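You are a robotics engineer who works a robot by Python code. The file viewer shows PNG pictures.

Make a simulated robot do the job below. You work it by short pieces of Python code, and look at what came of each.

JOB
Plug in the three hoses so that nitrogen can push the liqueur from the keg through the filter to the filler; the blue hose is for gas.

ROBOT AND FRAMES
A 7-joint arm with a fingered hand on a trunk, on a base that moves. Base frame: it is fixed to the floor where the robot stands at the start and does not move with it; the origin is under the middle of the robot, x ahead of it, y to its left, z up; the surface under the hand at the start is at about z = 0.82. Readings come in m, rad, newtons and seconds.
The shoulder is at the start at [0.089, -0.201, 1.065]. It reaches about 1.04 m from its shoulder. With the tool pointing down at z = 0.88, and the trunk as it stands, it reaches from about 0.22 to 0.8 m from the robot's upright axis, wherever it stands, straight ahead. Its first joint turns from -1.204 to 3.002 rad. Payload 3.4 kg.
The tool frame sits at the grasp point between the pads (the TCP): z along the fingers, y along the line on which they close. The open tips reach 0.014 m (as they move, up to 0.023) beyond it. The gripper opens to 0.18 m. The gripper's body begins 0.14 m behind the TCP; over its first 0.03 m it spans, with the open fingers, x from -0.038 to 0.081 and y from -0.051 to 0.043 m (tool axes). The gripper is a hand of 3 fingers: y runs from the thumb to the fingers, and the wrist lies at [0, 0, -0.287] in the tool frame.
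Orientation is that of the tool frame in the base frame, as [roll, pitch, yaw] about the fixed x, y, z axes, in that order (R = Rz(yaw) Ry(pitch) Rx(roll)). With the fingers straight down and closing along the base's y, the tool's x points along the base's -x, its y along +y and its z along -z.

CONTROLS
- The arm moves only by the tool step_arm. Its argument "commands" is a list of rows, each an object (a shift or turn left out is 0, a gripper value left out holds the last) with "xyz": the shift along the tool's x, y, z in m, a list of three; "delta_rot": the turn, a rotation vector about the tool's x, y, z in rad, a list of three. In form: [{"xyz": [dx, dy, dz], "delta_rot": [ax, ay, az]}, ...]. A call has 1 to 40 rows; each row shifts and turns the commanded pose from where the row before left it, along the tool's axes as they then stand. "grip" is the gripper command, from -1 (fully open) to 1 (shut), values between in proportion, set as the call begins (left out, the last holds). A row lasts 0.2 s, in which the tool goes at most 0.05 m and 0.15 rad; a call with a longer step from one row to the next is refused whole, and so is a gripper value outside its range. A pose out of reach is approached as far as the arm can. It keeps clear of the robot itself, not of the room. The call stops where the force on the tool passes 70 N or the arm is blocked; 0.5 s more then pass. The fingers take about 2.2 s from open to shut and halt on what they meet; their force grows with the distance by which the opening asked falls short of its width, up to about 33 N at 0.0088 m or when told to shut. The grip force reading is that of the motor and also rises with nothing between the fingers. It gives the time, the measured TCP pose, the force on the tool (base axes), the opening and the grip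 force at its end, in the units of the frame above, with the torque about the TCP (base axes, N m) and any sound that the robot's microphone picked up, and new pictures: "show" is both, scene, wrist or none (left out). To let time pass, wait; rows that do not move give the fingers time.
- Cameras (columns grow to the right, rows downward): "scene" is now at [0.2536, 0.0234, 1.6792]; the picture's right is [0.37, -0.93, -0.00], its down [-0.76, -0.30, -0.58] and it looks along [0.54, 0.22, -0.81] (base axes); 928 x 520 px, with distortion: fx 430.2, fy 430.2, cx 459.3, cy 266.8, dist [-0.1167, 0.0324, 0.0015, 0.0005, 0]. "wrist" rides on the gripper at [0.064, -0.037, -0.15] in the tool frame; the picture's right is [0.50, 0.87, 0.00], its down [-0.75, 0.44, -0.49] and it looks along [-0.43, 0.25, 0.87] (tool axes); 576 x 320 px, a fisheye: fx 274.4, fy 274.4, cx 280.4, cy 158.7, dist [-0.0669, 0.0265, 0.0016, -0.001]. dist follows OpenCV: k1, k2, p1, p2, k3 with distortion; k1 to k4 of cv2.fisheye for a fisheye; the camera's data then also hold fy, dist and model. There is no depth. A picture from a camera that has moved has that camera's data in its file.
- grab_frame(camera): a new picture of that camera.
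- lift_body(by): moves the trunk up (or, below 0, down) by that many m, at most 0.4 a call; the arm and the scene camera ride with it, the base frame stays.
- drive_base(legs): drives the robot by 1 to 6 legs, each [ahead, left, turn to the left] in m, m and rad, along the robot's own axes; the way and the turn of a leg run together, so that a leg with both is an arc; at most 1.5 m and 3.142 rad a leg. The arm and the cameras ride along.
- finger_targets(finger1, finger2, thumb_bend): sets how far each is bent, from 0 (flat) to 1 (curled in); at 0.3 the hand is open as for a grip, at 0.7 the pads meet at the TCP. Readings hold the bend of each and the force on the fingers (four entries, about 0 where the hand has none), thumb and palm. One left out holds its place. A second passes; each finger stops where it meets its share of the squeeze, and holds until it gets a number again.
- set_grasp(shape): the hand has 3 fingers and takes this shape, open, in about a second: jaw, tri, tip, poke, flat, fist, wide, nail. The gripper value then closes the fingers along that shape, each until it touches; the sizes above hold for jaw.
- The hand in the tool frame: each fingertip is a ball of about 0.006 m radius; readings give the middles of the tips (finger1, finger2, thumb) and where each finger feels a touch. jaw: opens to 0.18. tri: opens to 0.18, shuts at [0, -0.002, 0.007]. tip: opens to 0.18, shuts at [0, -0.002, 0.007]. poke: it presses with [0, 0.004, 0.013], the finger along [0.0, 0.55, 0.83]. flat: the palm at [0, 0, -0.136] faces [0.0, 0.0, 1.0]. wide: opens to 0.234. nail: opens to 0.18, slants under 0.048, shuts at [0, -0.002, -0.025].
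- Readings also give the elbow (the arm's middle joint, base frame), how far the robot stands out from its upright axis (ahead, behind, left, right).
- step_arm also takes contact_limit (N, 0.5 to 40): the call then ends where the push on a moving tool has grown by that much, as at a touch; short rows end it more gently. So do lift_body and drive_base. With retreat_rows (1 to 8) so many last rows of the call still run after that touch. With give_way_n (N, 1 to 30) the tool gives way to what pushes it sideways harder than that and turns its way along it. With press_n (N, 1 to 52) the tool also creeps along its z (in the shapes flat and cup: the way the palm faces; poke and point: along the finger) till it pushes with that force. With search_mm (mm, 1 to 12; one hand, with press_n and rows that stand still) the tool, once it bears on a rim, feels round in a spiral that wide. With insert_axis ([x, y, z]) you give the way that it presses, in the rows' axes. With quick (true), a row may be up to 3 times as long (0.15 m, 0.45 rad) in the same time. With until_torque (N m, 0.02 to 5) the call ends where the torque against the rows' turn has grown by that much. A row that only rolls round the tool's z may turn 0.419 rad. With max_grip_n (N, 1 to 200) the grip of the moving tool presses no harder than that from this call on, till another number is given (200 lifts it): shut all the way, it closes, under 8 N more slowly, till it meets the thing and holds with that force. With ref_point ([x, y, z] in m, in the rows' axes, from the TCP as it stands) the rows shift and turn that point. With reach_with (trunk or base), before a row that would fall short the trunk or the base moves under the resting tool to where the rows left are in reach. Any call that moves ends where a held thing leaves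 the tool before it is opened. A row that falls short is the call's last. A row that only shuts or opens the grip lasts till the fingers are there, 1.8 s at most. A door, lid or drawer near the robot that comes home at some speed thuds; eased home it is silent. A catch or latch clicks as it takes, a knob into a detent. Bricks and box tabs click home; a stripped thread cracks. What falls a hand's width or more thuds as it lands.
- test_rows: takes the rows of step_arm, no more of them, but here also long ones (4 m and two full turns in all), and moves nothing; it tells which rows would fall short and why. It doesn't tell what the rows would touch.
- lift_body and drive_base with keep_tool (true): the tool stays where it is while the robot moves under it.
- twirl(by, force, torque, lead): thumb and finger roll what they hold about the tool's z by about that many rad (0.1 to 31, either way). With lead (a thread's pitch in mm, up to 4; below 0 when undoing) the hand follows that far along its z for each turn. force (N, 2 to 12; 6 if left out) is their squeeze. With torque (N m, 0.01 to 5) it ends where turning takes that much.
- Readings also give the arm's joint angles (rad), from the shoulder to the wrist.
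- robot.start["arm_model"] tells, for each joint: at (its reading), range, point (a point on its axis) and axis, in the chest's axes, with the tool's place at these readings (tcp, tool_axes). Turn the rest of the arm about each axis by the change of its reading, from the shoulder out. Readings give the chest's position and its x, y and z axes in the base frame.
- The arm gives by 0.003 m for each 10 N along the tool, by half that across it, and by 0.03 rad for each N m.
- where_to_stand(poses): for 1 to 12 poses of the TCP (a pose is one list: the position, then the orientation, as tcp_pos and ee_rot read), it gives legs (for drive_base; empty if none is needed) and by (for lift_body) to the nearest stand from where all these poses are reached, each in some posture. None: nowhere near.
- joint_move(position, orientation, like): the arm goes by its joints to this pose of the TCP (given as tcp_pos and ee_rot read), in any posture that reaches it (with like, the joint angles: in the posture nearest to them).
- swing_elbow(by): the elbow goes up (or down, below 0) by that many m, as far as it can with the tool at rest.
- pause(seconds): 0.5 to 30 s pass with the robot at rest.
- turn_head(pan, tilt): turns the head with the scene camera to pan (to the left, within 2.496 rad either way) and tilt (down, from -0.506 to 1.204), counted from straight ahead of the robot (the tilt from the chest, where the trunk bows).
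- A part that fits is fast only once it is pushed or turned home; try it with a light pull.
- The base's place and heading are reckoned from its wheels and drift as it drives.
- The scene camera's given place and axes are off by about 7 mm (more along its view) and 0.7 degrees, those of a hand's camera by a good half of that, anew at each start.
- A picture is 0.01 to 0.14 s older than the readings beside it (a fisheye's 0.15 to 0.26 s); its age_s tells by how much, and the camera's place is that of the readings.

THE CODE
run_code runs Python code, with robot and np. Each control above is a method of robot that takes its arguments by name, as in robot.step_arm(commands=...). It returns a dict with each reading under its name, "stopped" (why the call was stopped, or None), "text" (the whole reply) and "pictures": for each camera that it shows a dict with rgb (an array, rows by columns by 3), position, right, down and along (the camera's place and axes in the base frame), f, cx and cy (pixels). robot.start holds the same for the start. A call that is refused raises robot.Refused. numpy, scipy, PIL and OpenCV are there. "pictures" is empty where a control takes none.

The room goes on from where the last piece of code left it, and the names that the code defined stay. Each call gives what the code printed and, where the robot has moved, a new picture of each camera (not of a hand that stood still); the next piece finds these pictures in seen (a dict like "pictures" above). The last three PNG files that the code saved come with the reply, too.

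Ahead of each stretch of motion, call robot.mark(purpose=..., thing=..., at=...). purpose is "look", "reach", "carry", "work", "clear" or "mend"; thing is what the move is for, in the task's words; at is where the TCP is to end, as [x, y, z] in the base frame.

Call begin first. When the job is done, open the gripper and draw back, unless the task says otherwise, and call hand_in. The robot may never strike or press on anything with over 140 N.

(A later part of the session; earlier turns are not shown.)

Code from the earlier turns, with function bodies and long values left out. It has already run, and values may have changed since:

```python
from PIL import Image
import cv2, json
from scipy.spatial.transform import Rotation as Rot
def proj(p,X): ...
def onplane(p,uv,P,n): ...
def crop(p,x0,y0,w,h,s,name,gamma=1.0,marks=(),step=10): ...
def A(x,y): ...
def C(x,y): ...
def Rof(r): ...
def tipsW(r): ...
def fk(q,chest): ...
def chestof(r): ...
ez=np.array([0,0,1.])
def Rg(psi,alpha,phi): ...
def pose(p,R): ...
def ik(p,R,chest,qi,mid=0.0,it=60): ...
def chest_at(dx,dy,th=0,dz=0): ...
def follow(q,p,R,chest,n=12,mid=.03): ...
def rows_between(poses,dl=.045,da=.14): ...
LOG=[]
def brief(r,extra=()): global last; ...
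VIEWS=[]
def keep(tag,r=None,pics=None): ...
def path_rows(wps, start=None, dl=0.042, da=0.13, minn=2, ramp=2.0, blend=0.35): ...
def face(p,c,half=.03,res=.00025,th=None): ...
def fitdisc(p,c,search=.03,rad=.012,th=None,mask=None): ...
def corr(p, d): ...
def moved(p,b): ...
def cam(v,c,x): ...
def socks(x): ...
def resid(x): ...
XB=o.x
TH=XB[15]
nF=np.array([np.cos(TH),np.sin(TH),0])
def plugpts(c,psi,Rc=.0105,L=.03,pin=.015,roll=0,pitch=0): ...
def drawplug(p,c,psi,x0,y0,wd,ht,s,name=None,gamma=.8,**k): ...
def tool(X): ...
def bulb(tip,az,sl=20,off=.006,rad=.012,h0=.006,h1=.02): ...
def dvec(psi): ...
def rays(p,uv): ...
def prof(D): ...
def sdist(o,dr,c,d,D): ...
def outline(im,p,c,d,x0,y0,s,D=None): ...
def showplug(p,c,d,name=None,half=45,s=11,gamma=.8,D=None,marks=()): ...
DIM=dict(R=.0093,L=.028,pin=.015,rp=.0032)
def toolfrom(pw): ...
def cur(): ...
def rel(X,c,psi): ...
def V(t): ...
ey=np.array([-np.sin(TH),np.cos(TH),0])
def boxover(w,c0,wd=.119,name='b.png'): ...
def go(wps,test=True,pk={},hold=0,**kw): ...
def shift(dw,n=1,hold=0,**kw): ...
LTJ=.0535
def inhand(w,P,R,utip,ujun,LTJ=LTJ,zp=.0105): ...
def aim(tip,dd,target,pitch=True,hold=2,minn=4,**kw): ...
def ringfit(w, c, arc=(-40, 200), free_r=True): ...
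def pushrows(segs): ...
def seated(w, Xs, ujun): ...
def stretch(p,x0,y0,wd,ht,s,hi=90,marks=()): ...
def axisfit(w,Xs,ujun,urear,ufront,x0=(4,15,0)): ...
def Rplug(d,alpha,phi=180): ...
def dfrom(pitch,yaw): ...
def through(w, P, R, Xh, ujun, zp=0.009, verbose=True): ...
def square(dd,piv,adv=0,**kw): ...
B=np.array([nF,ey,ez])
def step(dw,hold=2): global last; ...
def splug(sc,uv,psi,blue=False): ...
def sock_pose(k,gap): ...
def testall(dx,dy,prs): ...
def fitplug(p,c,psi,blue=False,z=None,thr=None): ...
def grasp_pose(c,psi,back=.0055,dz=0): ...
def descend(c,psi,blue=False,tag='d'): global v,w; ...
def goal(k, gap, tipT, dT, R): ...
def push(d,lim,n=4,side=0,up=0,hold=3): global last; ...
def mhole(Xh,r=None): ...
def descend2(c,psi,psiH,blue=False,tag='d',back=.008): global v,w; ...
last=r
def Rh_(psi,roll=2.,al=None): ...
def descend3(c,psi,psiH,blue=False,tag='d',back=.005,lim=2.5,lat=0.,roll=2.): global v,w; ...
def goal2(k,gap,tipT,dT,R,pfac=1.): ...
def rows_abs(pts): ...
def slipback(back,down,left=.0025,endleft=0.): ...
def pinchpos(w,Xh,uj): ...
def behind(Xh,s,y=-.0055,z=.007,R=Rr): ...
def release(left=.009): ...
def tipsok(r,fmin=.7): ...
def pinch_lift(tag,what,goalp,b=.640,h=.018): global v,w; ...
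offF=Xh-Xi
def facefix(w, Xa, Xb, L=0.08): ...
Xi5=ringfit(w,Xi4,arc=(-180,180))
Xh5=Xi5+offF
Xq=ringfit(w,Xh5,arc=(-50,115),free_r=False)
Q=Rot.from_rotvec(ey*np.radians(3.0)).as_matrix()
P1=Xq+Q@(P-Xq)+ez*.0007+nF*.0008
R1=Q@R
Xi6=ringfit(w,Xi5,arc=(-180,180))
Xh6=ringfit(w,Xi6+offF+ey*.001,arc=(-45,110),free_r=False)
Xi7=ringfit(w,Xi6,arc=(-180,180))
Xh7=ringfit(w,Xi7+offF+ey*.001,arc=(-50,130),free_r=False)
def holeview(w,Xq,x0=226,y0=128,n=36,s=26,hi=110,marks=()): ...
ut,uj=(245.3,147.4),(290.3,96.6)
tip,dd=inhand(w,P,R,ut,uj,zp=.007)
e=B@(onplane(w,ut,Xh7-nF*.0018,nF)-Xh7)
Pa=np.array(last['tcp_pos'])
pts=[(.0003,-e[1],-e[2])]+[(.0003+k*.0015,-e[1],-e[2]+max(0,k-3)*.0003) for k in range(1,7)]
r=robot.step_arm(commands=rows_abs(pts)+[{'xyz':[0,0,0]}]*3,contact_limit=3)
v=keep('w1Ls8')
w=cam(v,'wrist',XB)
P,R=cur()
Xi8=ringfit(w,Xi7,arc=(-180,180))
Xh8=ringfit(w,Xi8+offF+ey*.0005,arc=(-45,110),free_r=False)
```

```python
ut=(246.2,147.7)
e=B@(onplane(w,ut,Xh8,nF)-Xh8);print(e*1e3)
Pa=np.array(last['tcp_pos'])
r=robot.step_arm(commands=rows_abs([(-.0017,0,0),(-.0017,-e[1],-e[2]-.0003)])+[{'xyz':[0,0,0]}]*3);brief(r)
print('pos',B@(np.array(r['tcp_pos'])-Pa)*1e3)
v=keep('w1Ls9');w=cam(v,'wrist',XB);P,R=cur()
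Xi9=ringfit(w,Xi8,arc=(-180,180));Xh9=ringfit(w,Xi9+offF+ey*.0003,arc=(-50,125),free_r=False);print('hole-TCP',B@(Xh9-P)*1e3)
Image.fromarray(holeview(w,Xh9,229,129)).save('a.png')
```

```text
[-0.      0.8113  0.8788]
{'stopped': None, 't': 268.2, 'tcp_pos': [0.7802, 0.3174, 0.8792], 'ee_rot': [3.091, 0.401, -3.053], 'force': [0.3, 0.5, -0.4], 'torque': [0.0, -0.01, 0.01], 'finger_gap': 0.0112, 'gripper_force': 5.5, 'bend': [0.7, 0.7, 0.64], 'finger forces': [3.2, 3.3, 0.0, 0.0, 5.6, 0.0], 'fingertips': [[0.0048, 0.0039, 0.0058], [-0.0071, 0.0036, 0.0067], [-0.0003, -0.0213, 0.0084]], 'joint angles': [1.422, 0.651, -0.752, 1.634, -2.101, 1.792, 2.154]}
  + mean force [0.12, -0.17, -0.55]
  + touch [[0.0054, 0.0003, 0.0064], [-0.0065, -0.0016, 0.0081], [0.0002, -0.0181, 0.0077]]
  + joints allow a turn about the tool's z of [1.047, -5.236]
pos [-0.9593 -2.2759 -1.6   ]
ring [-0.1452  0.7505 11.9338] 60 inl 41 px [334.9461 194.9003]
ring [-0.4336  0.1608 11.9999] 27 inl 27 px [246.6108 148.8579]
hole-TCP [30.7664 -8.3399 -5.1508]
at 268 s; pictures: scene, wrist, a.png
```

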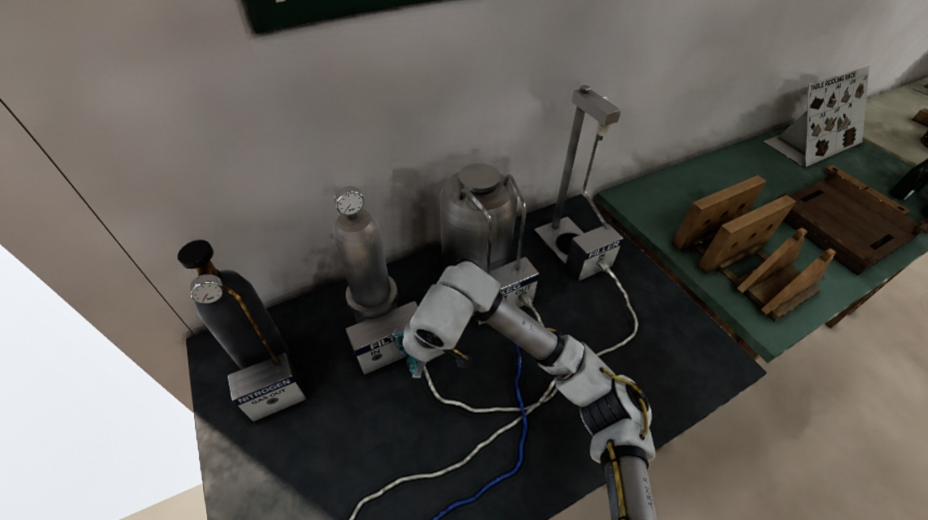

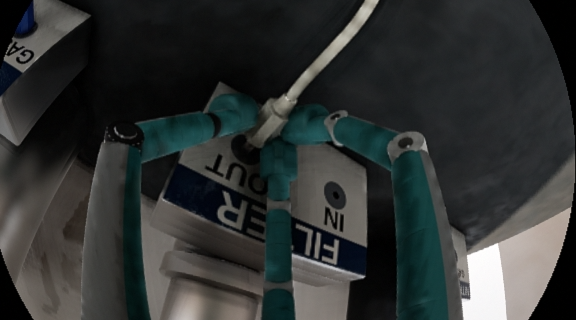

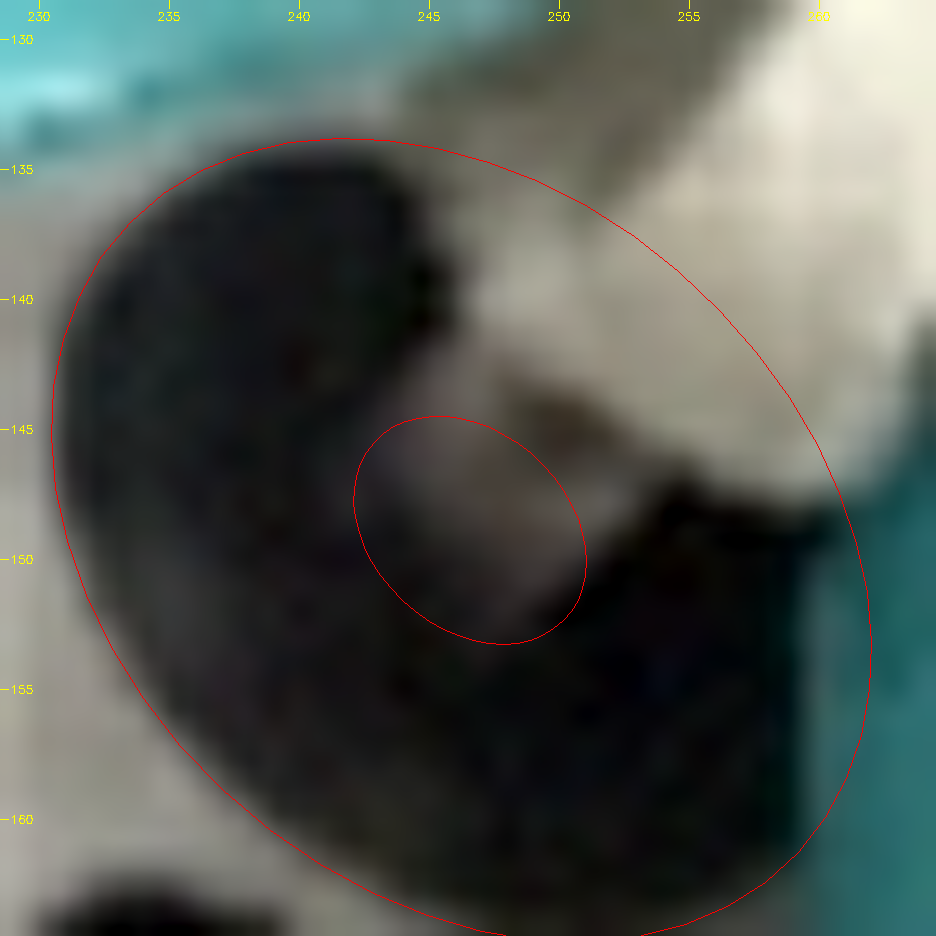

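```python
import inspect
v=V('w1Ls9');w=cam(v,'wrist',XB)
print(Xh9,Xi9,offF,last['tcp_pos'],last['ee_rot'],last['finger forces'],last['fingertips'])
from PIL import Image
Image.fromarray(holeview(w,Xh9)).save('/tmp/a.png')
Image.fromarray(w['rgb']).resize((1152,640)).save('/tmp/b.png')
```

```text
[0.8124 0.3099 0.8735] [0.8103 0.3893 0.8733] [ 0.0021 -0.0802  0.0001] [0.7802, 0.3174, 0.8792] [3.091, 0.401, -3.053] [3.2, 3.3, 0.0, 0.0, 5.6, 0.0] [[0.0048, 0.0039, 0.0058], [-0.0071, 0.0036, 0.0067], [-0.0003, -0.0213, 0.0084]]
at 268 s; pictures: a.png, b.png
```

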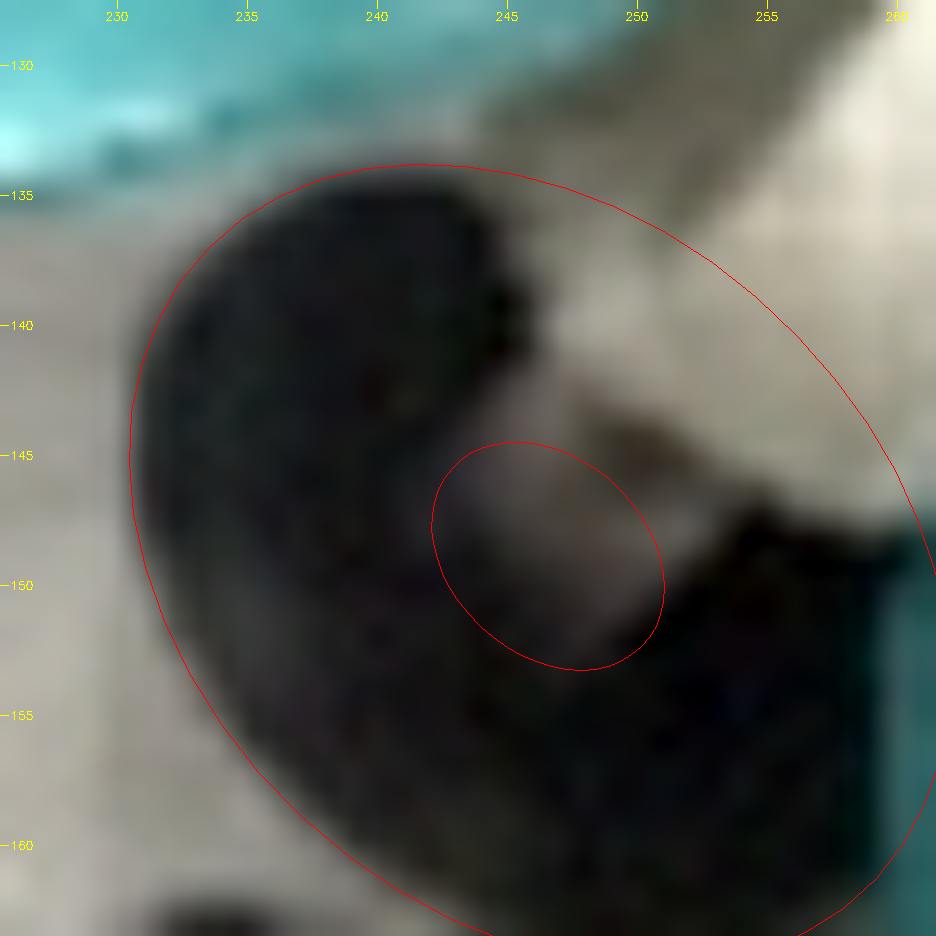

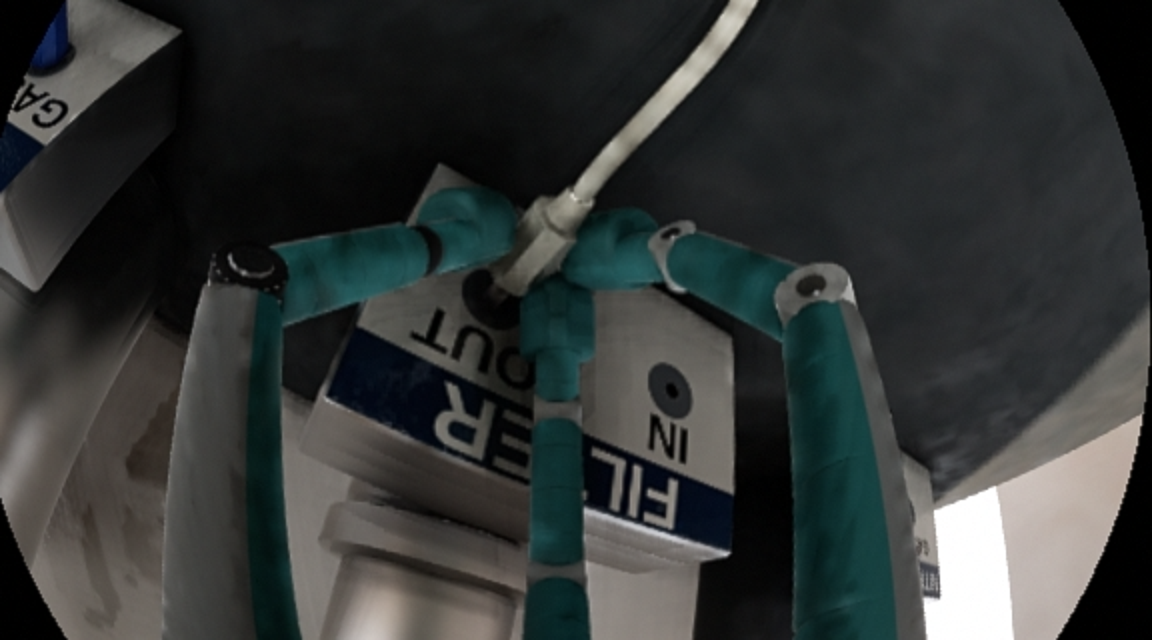

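```python
Pa=np.array(last['tcp_pos'])
robot.mark(purpose="work",thing="white hose plug into FILTER OUT",at=[float(x) for x in Pa+nF*.006])
pts=[(.0008,.0003,0),(.002,.0003,0),(.0035,.0003,0),(.005,.0003,0),(.0062,.0003,0)]
r=robot.step_arm(commands=rows_abs(pts)+[{'xyz':[0,0,0]}]*3,contact_limit=3);brief(r)
print('moved',B@(np.array(r['tcp_pos'])-Pa)*1e3,'F',B@np.array(r.get('mean force',r['force'])))
v=keep('w1Ls10');w=cam(v,'wrist',XB)
Xi10=ringfit(w,Xi9,(0,360));Xh10=Xi10+offF;print(Xh10,proj(w,Xh10))
Image.fromarray(holeview(w,Xh10,226,124)).save('a.png')
Image.fromarray(crop(w,215,75,100,100,10,None,.6,marks=[proj(w,Xh10)])).save('b.png')
```

```text
{'stopped': "stopped in row 4: the force on the tool changed by as much as was asked; the commanded pose now lies on the row's line, as far along as the tool got", 't': 269.6, 'tcp_pos': [0.7812, 0.3157, 0.8777], 'ee_rot': [3.091, 0.401, -3.053], 'force': [0.3, 0.2, -0.2], 'torque': [0.01, -0.03, 0.01], 'finger_gap': 0.0109, 'gripper_force': 5.2, 'bend': [0.7, 0.7, 0.64], 'finger forces': [2.7, 3.0, 0.0, 0.1, 5.0, 0.0], 'fingertips': [[0.0048, 0.0039, 0.0058], [-0.0071, 0.0036, 0.0067], [-0.0003, -0.0213, 0.0084]], 'joint angles': [1.421, 0.649, -0.752, 1.632, -2.101, 1.791, 2.152]}
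  + touch [[0.0052, 0.0009, 0.0062], [-0.0055, -0.0012, 0.0084], [-0.0005, -0.018, 0.008]]
  + joints allow a turn about the tool's z of [1.047, -5.236]
  + stopped in row 4 the force on the tool changed by as much as was asked; the commanded pose now lies on the row's line, as far along as the tool got
moved [ 0.9556 -1.7254 -1.5   ] F [ 0.3051  0.1922 -0.2   ]
ring [ 1.5573 -1.4914 11.9988] 60 inl 44 px [335.7481 194.6279]
[0.8124 0.3076 0.8718] [246.     147.6773]
at 270 s; pictures: scene, wrist, a.png, b.png
```

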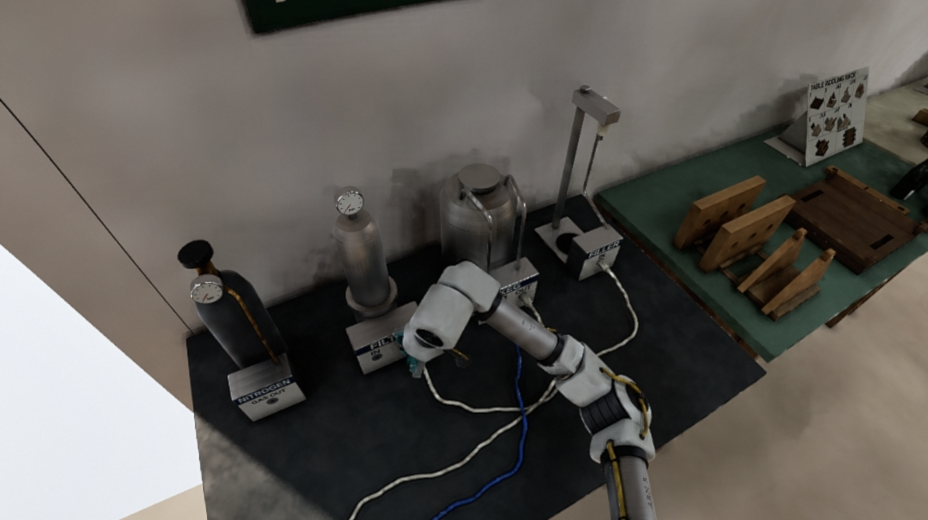

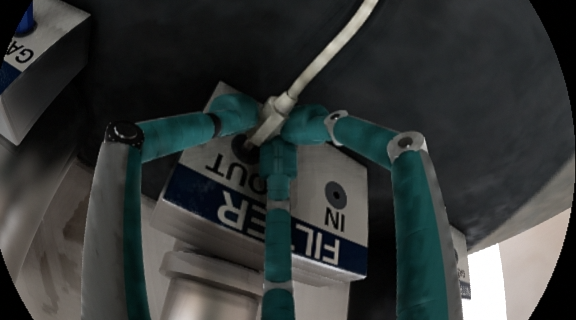

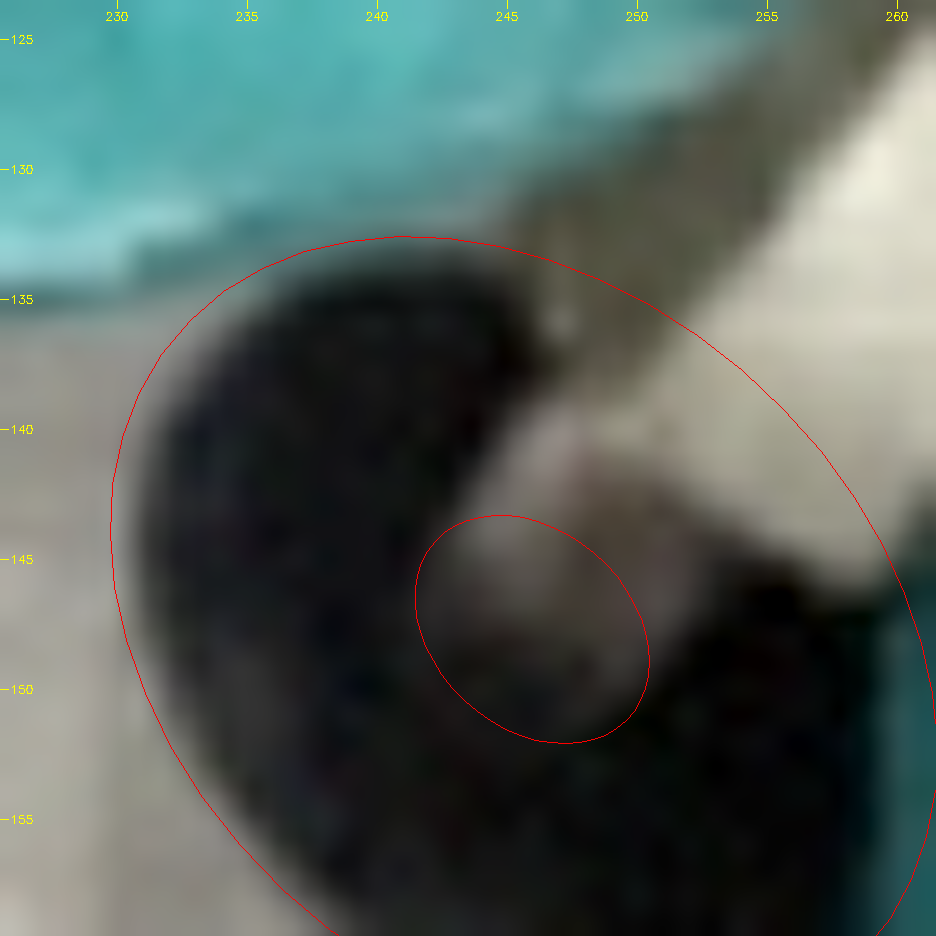

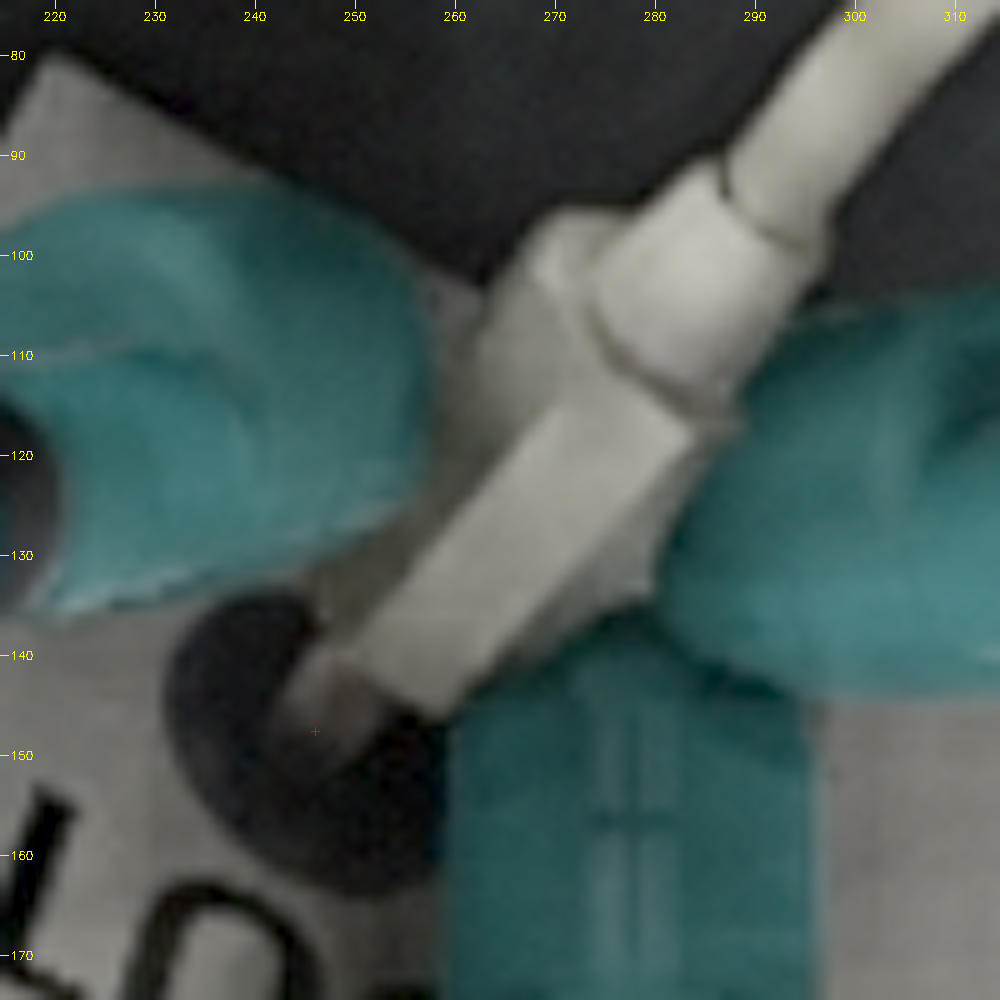

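```python
print([x['tag'] for x in VIEWS])
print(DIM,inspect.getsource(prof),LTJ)
tags=[x['tag'] for x in VIEWS if x['tag'].startswith('w1L')]
ims=[]
for t in tags[-12:]:
    ww=cam(V(t),'wrist',XB)
    im=stretch(ww,226,122,44,44,8,hi=150);cv2.putText(im,t,(5,340),0,.6,(255,0,0),2);ims.append(im)
while len(ims)%4: ims.append(np.zeros_like(ims[0]))
Image.fromarray(np.vstack([np.hstack(ims[i:i+4]) for i in range(0,len(ims),4)])).save('a.png')
fr=[robot.grab_frame(camera='wrist')['pictures']['wrist']['rgb'].astype(float) for i in range(12)]
print(np.std(fr,axis=0).mean())
wa=dict(w);wa['rgb']=np.mean(fr,axis=0)
Image.fromarray(stretch(wa,228,128,36,36,26,hi=70)).save('b.png')
Image.fromarray(stretch(wa,318,176,36,36,26,hi=90)).save('c.png')
```

```text
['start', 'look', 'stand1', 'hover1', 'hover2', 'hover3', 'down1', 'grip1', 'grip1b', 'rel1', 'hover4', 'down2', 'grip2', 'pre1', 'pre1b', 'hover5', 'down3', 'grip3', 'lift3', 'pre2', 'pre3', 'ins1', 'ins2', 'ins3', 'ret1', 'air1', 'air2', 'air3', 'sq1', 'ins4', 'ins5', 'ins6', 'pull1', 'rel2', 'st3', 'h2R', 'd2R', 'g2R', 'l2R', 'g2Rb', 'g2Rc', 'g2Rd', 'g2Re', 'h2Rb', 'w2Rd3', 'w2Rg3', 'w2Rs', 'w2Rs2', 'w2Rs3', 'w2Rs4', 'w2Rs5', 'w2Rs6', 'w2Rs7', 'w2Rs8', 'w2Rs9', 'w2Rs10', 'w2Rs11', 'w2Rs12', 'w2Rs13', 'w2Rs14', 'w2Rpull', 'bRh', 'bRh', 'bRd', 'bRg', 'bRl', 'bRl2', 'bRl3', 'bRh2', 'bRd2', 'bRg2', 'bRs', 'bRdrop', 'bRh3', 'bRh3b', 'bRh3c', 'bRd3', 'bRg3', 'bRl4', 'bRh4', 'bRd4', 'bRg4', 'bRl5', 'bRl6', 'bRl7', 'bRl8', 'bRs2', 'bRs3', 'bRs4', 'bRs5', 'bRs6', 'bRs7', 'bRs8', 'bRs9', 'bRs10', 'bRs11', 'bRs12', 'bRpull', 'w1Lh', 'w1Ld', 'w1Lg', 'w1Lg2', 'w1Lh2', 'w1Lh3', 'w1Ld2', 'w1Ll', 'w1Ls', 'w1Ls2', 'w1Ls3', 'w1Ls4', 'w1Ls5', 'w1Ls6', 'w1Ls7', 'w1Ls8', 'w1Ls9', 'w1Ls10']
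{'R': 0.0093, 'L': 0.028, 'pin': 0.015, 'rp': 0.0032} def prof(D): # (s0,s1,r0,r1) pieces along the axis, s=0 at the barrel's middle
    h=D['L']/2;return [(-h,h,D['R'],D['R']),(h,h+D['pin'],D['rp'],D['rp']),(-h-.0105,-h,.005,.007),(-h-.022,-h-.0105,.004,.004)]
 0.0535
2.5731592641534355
at 270 s; pictures: a.png, b.png, c.png
```

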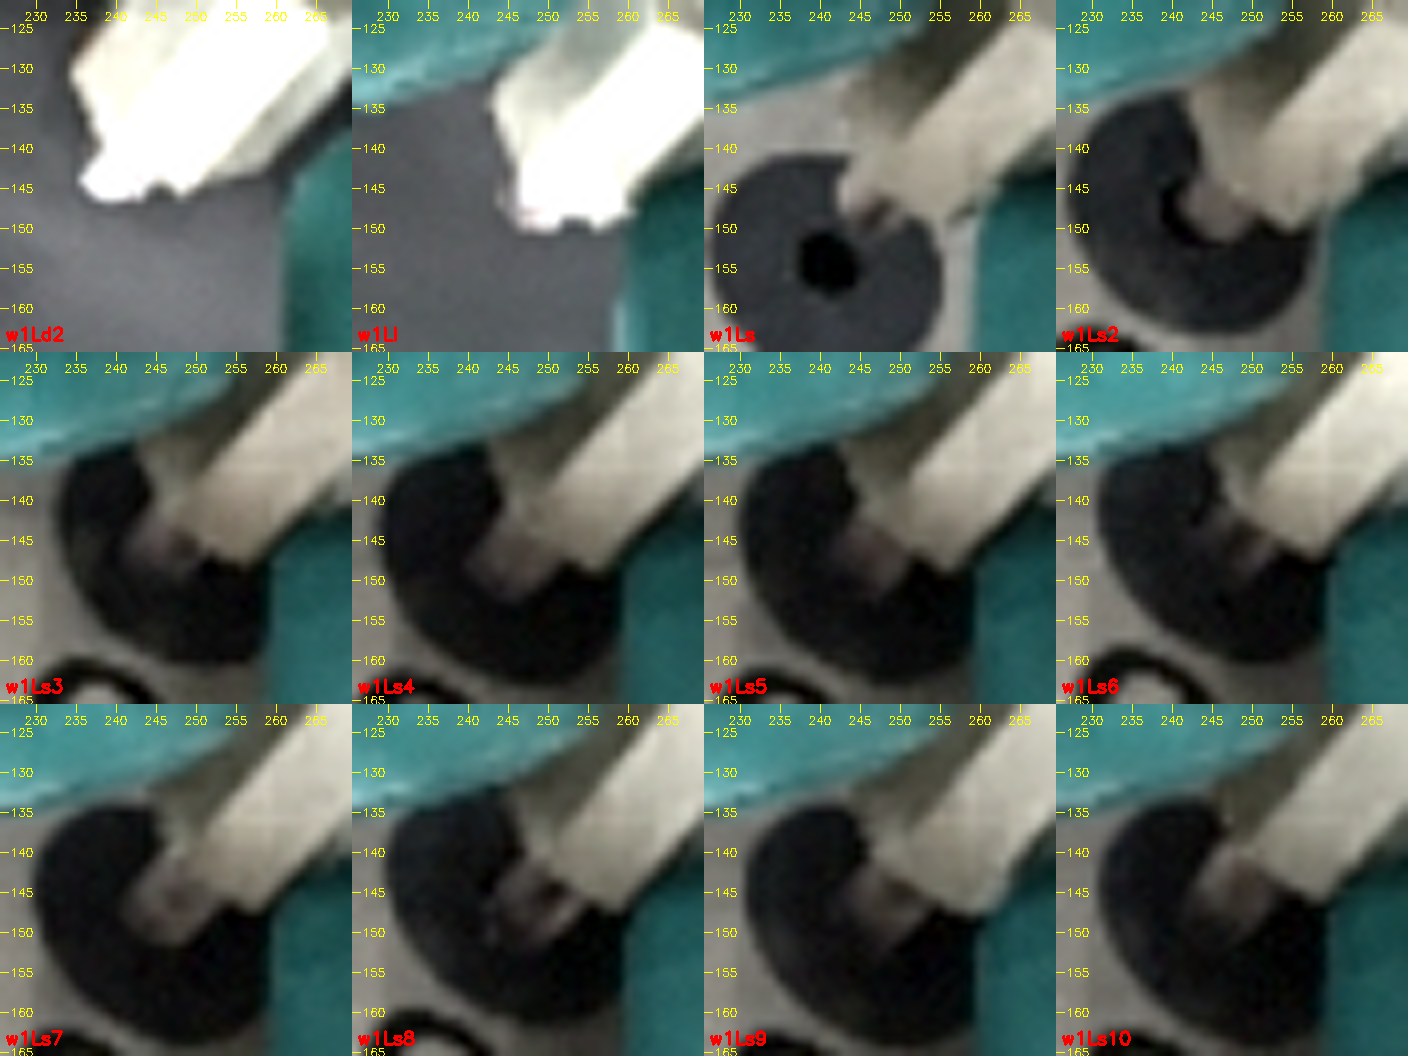

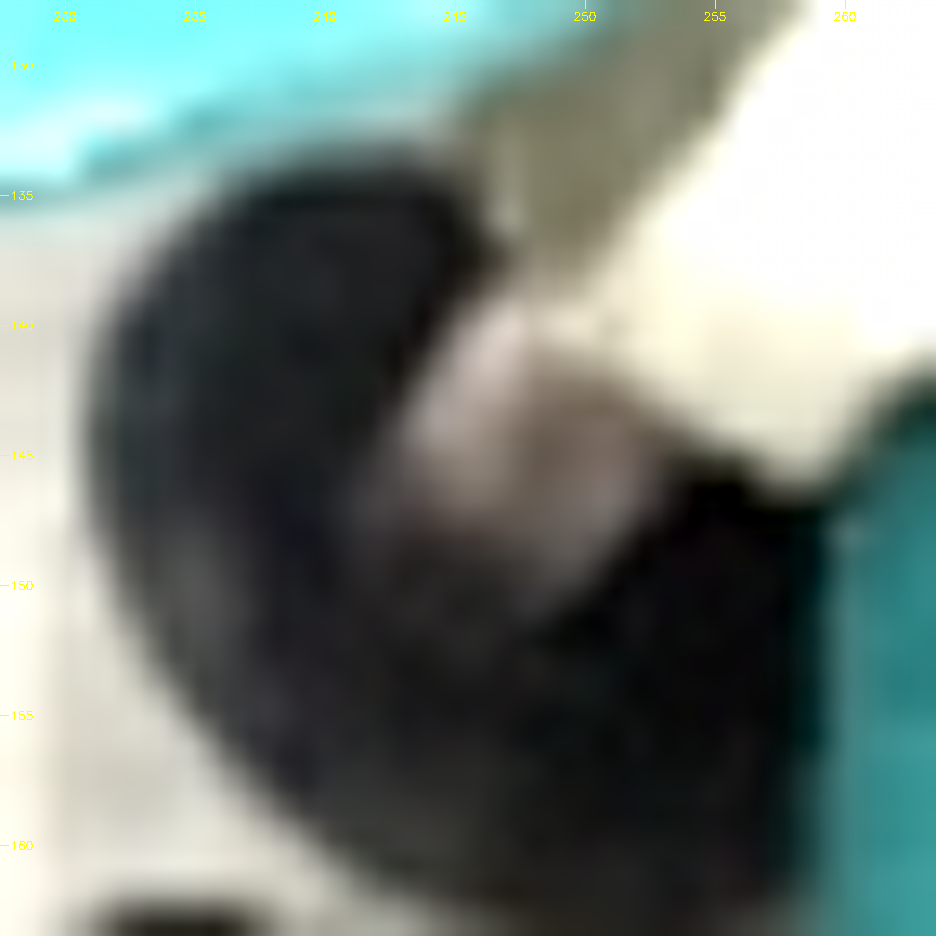

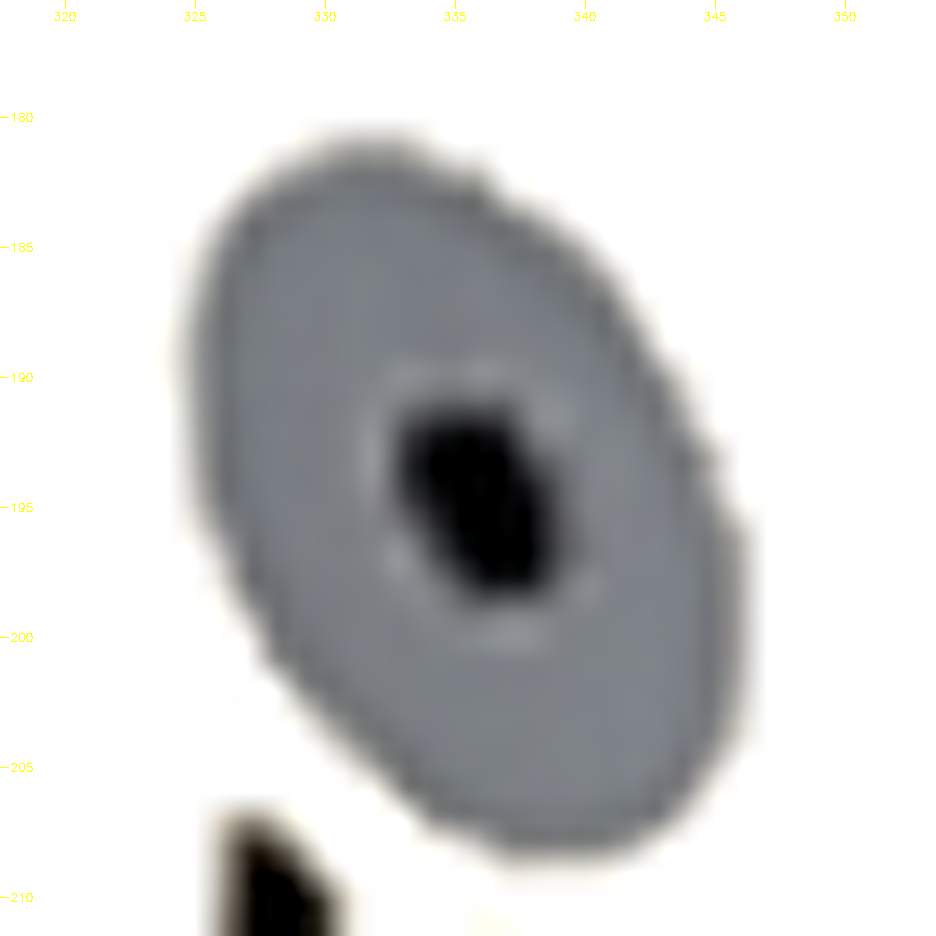

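```python
ims=[]
for t in ['hover1','hover2','air1','air2','h2R','w1Lh','w1Lh3','w1Ld2']:
    ww=cam(V(t),'wrist',XB)
    im=crop(ww,200,75,110,110,4,None,.8);cv2.putText(im,t,(5,430),0,.6,(255,0,0),2);ims.append(im)
Image.fromarray(np.vstack([np.hstack(ims[i:i+4]) for i in range(0,len(ims),4)])).save('a.png')
def avg(n=24,tag=None):
    ps=[robot.grab_frame(camera='wrist')['pictures']['wrist'] for i in range(n)]
    q=dict(ps[-1]);q['rgb']=np.mean([p['rgb'].astype(float) for p in ps],axis=0)
    return corr(q,XB[6:12])
wa=avg(40)
Image.fromarray(crop(wa,225,82,80,80,13,None,.7,step=5)).save('b.png')
Xd=ringfit(wa,Xh10,(-60,200));print(Xd,proj(wa,Xd))
Xi=ringfit(wa,Xi10,(0,360));print(Xi,Xd-Xi)
Image.fromarray(holeview(wa,Xd,228,130,36,26,hi=70)).save('c.png')
```

```text
ring [-0.7855  0.1839 11.9036] 41 inl 28 px [246.9404 148.4104]
[0.8124 0.3084 0.872 ] [246.9404 148.4104]
ring [-0.0871  0.0272 11.9715] 60 inl 46 px [335.8273 194.6989]
[0.8103 0.3878 0.8718] [ 0.0021 -0.0795  0.0002]
at 270 s; pictures: a.png, b.png, c.png
```

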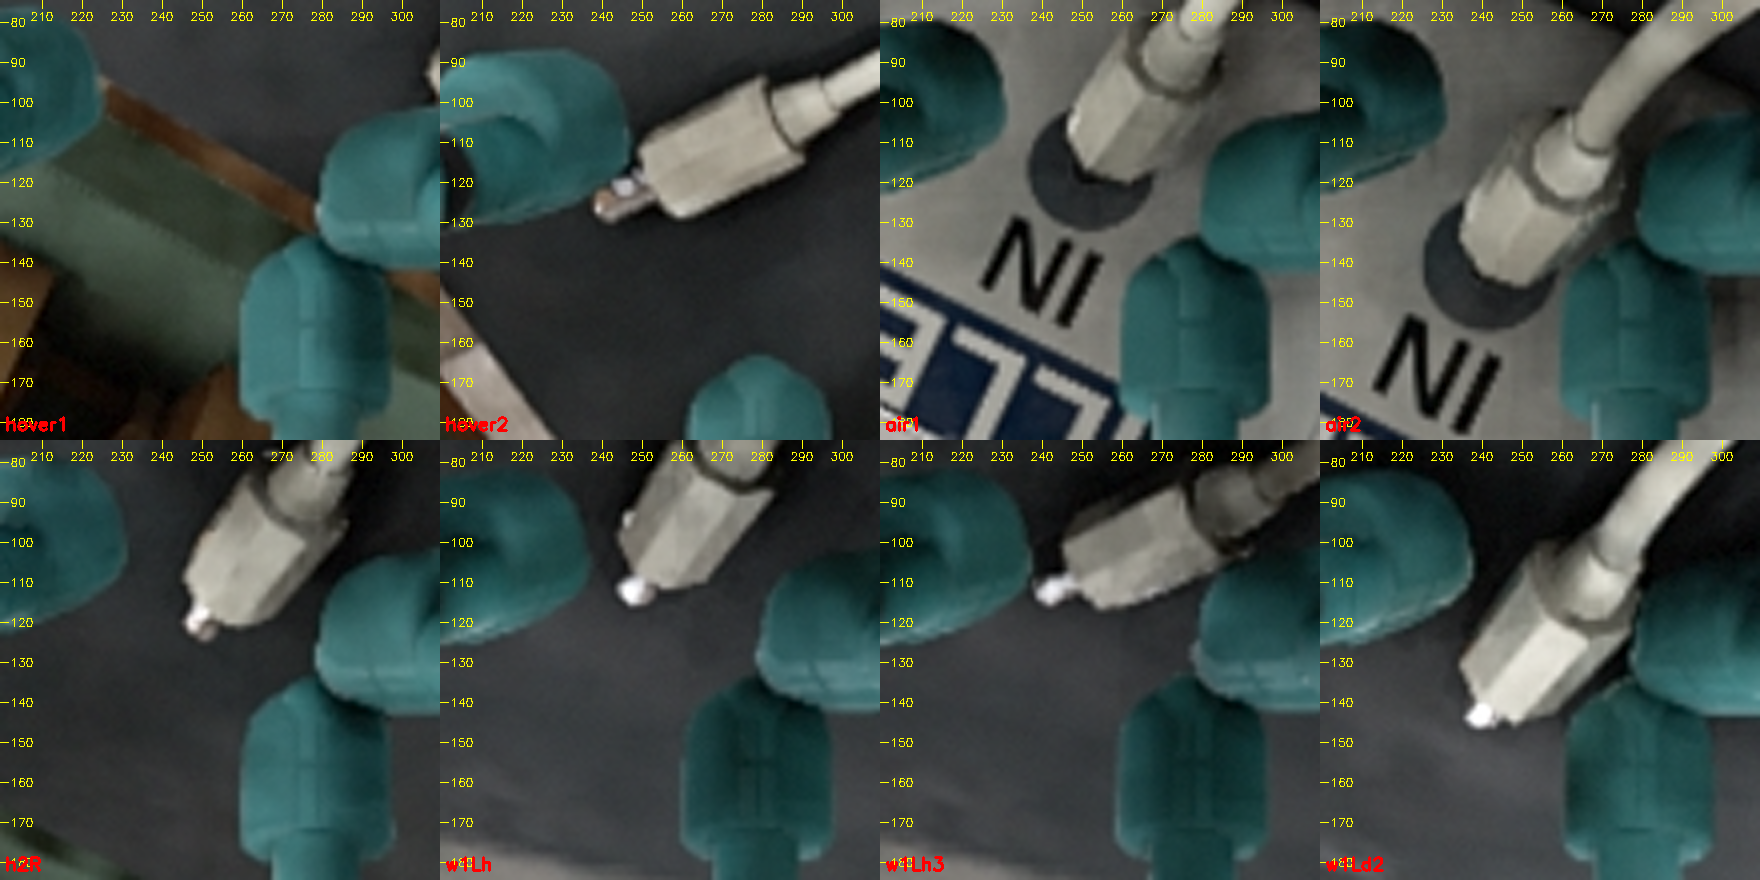

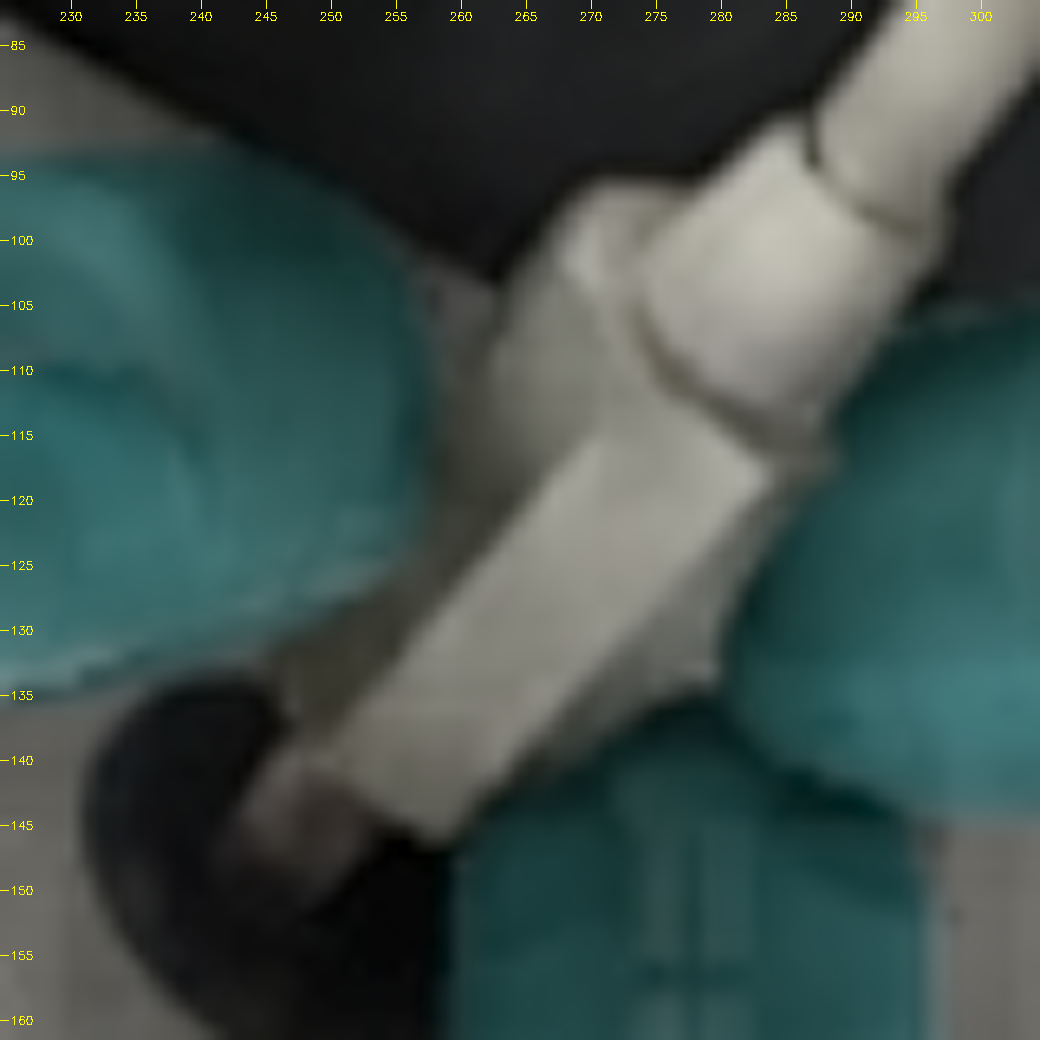

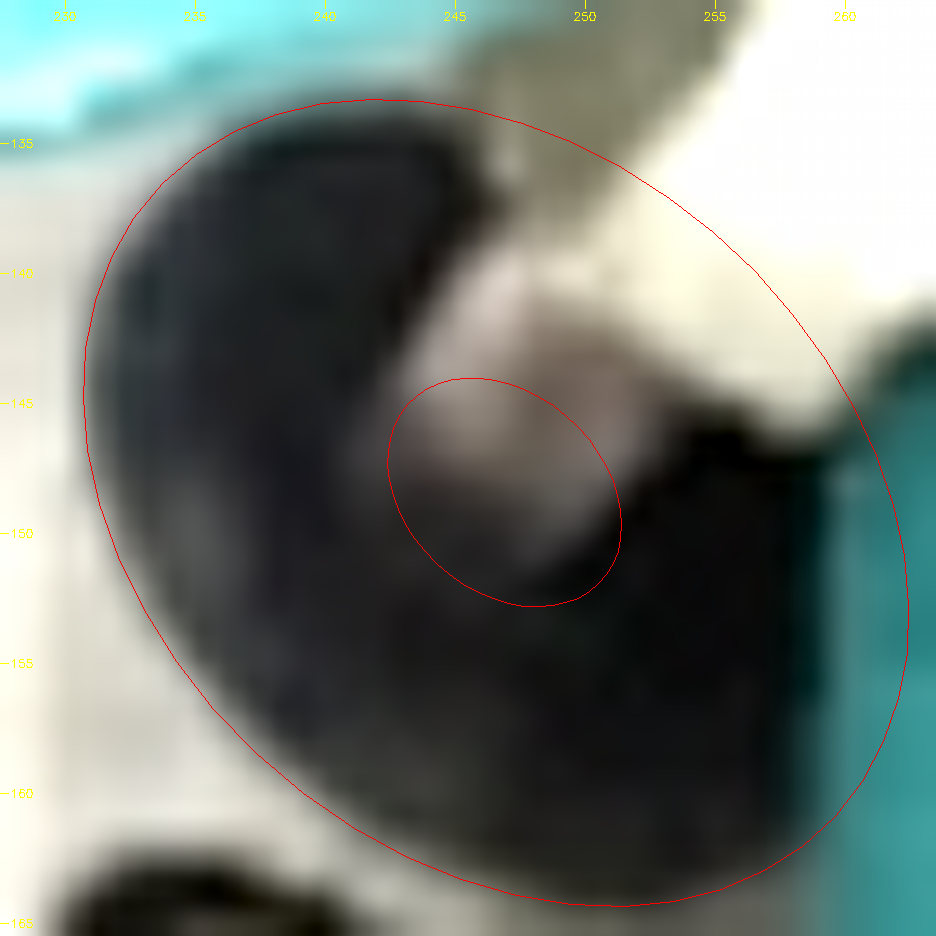

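```python
for q in LOG[-14:]:
    print(q['t'],(np.array(q['tcp_pos'])*1e3).round(1),'F',(B@np.array(q.get('mean force',q['force']))).round(1),q['torque'],q['finger forces'],(q['stopped'] or '')[:20])
def hexv(tip,d,roll,Rx=.0100,L=.028,pin=.015):
    l=np.cross(ez,d);l/=np.linalg.norm(l);u=np.cross(d,l);a=roll+np.arange(6)*np.pi/3
    c=Rx*(np.outer(np.sin(a),l)+np.outer(np.cos(a),u))
    return tip-d*pin+c,tip-d*(pin+L)+c,l,u
def dirv(yaw,pit): return np.array([np.cos(TH+yaw)*np.cos(pit),np.sin(TH+yaw)*np.cos(pit),np.sin(pit)])
def drawhex(im,p,tip,d,roll,x0,y0,s,Rx=.01,L=.028,pin=.015,rp=.0032):
    Fv,Rv,l,u=hexv(tip,d,roll,Rx,L,pin);px=lambda X:((np.atleast_2d(proj(p,X))-[x0,y0]+.5)*s).astype(np.int32)
    cv2.polylines(im,[px(Fv),px(Rv)],True,(255,0,0),1)
    for i in range(6): cv2.polylines(im,[px(np.array([Fv[i],Rv[i]]))],False,(255,0,0),1);cv2.putText(im,str(i),tuple(int(z) for z in px(Rv[i])[0]),0,.5,(0,255,0),1)
    a=np.linspace(0,2*np.pi,40);cir=np.outer(np.cos(a),l)+np.outer(np.sin(a),u)
    cv2.polylines(im,[px(tip+rp*cir),px(tip-d*pin+rp*cir)],True,(255,255,0),1)
    cv2.polylines(im,[px(tip-d*LTJ+.005*cir),px(tip-d*(pin+L)+.007*cir)],True,(0,255,255),1)
    return im
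P,R=cur()
tip,dd=inhand(wa,P,R,(245.5,148),(292,94.3),zp=.008);print(B@(tip-Xd)*1e3)
Image.fromarray(drawhex(crop(wa,225,82,80,80,13,None,.7,step=5),wa,tip,dd,0,225,82,13)).save('a.png')
```

```text
242.1 [713.7 496.  835.4] F [-0.  -1.3  2.4] [-0.01, -0.02, -0.02] [2.5, 0.1, 0.0, 0.0, 0.1, 0.0] stopped in row 13: t
242.6 [713.8 496.1 835.6] F [ 0.2 -0.6  2.4] [0.05, 0.01, 0.01] [1.4, 0.0, 0.1, 0.0, 0.1, 0.0] 
243.9 [713.4 495.8 837.1] F [ 0.1 -0.5  2.5] [0.02, -0.01, 0.02] [7.0, 5.8, 0.0, 0.1, 8.7, 0.0] 
245.4 [713.3 495.5 854.7] F [ 0.2  0.  -0.2] [0.0, 0.01, 0.03] [2.8, 3.6, 0.0, 0.0, 5.8, 0.0] 
250.0 [757.5 317.2 879.6] F [ 0.5  0.3 -0.3] [0.01, -0.03, -0.01] [3.2, 3.2, 0.1, 0.0, 5.7, 0.0] 
251.7 [770.8 317.2 880.1] F [ 0.1  0.2 -0.2] [0.02, -0.02, -0.01] [3.2, 3.4, 0.0, 0.0, 5.7, 0.1] 
253.7 [778.  315.9 879.5] F [-0.2 -0.3 -0.7] [-0.01, 0.02, 0.03] [3.0, 3.0, 0.0, 0.0, 5.1, 0.0] stopped in row 7: th
258.2 [776.6 318.1 880.2] F [ 0.4  0.2 -0.2] [0.01, -0.01, 0.0] [3.1, 3.3, 0.0, 0.0, 5.6, 0.1] 
259.6 [780.  317.7 879.3] F [-1.8  0.2  0.5] [-0.02, 0.0, 0.03] [3.1, 3.4, 0.0, 0.0, 5.6, 0.1] stopped in row 5: th
261.1 [779.1 317.5 882. ] F [-0.8 -0.1  0.7] [-0.01, -0.03, -0.01] [2.9, 3.3, 0.0, 0.1, 5.1, 0.0] stopped in row 5: th
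262.5 [777.6 316.5 881.3] F [-0.2 -0.1 -0.4] [0.01, -0.02, -0.03] [3.1, 3.2, 0.1, 0.0, 5.5, 0.0] 
267.1 [781.1 319.7 880.8] F [-2.4 -0.5 -0.1] [-0.02, 0.02, 0.0] [3.1, 3.7, 0.0, 0.0, 5.6, 0.0] stopped in row 5: th
268.2 [780.2 317.4 879.2] F [ 0.1 -0.2 -0.6] [0.0, -0.01, 0.01] [3.2, 3.3, 0.0, 0.0, 5.6, 0.0] 
269.6 [781.2 315.7 877.7] F [ 0.3  0.2 -0.2] [0.01, -0.03, 0.01] [2.7, 3.0, 0.0, 0.1, 5.0, 0.0] stopped in row 4: th
tipT [-0.0253 -0.0121  0.0156] pinch [ 0.     -0.0098  0.008 ] tip-pinch 0.0265 yaw -0.8 pitch 6.1
[ 0.6147 -0.8769 -0.2447]
at 270 s; pictures: a.png
```

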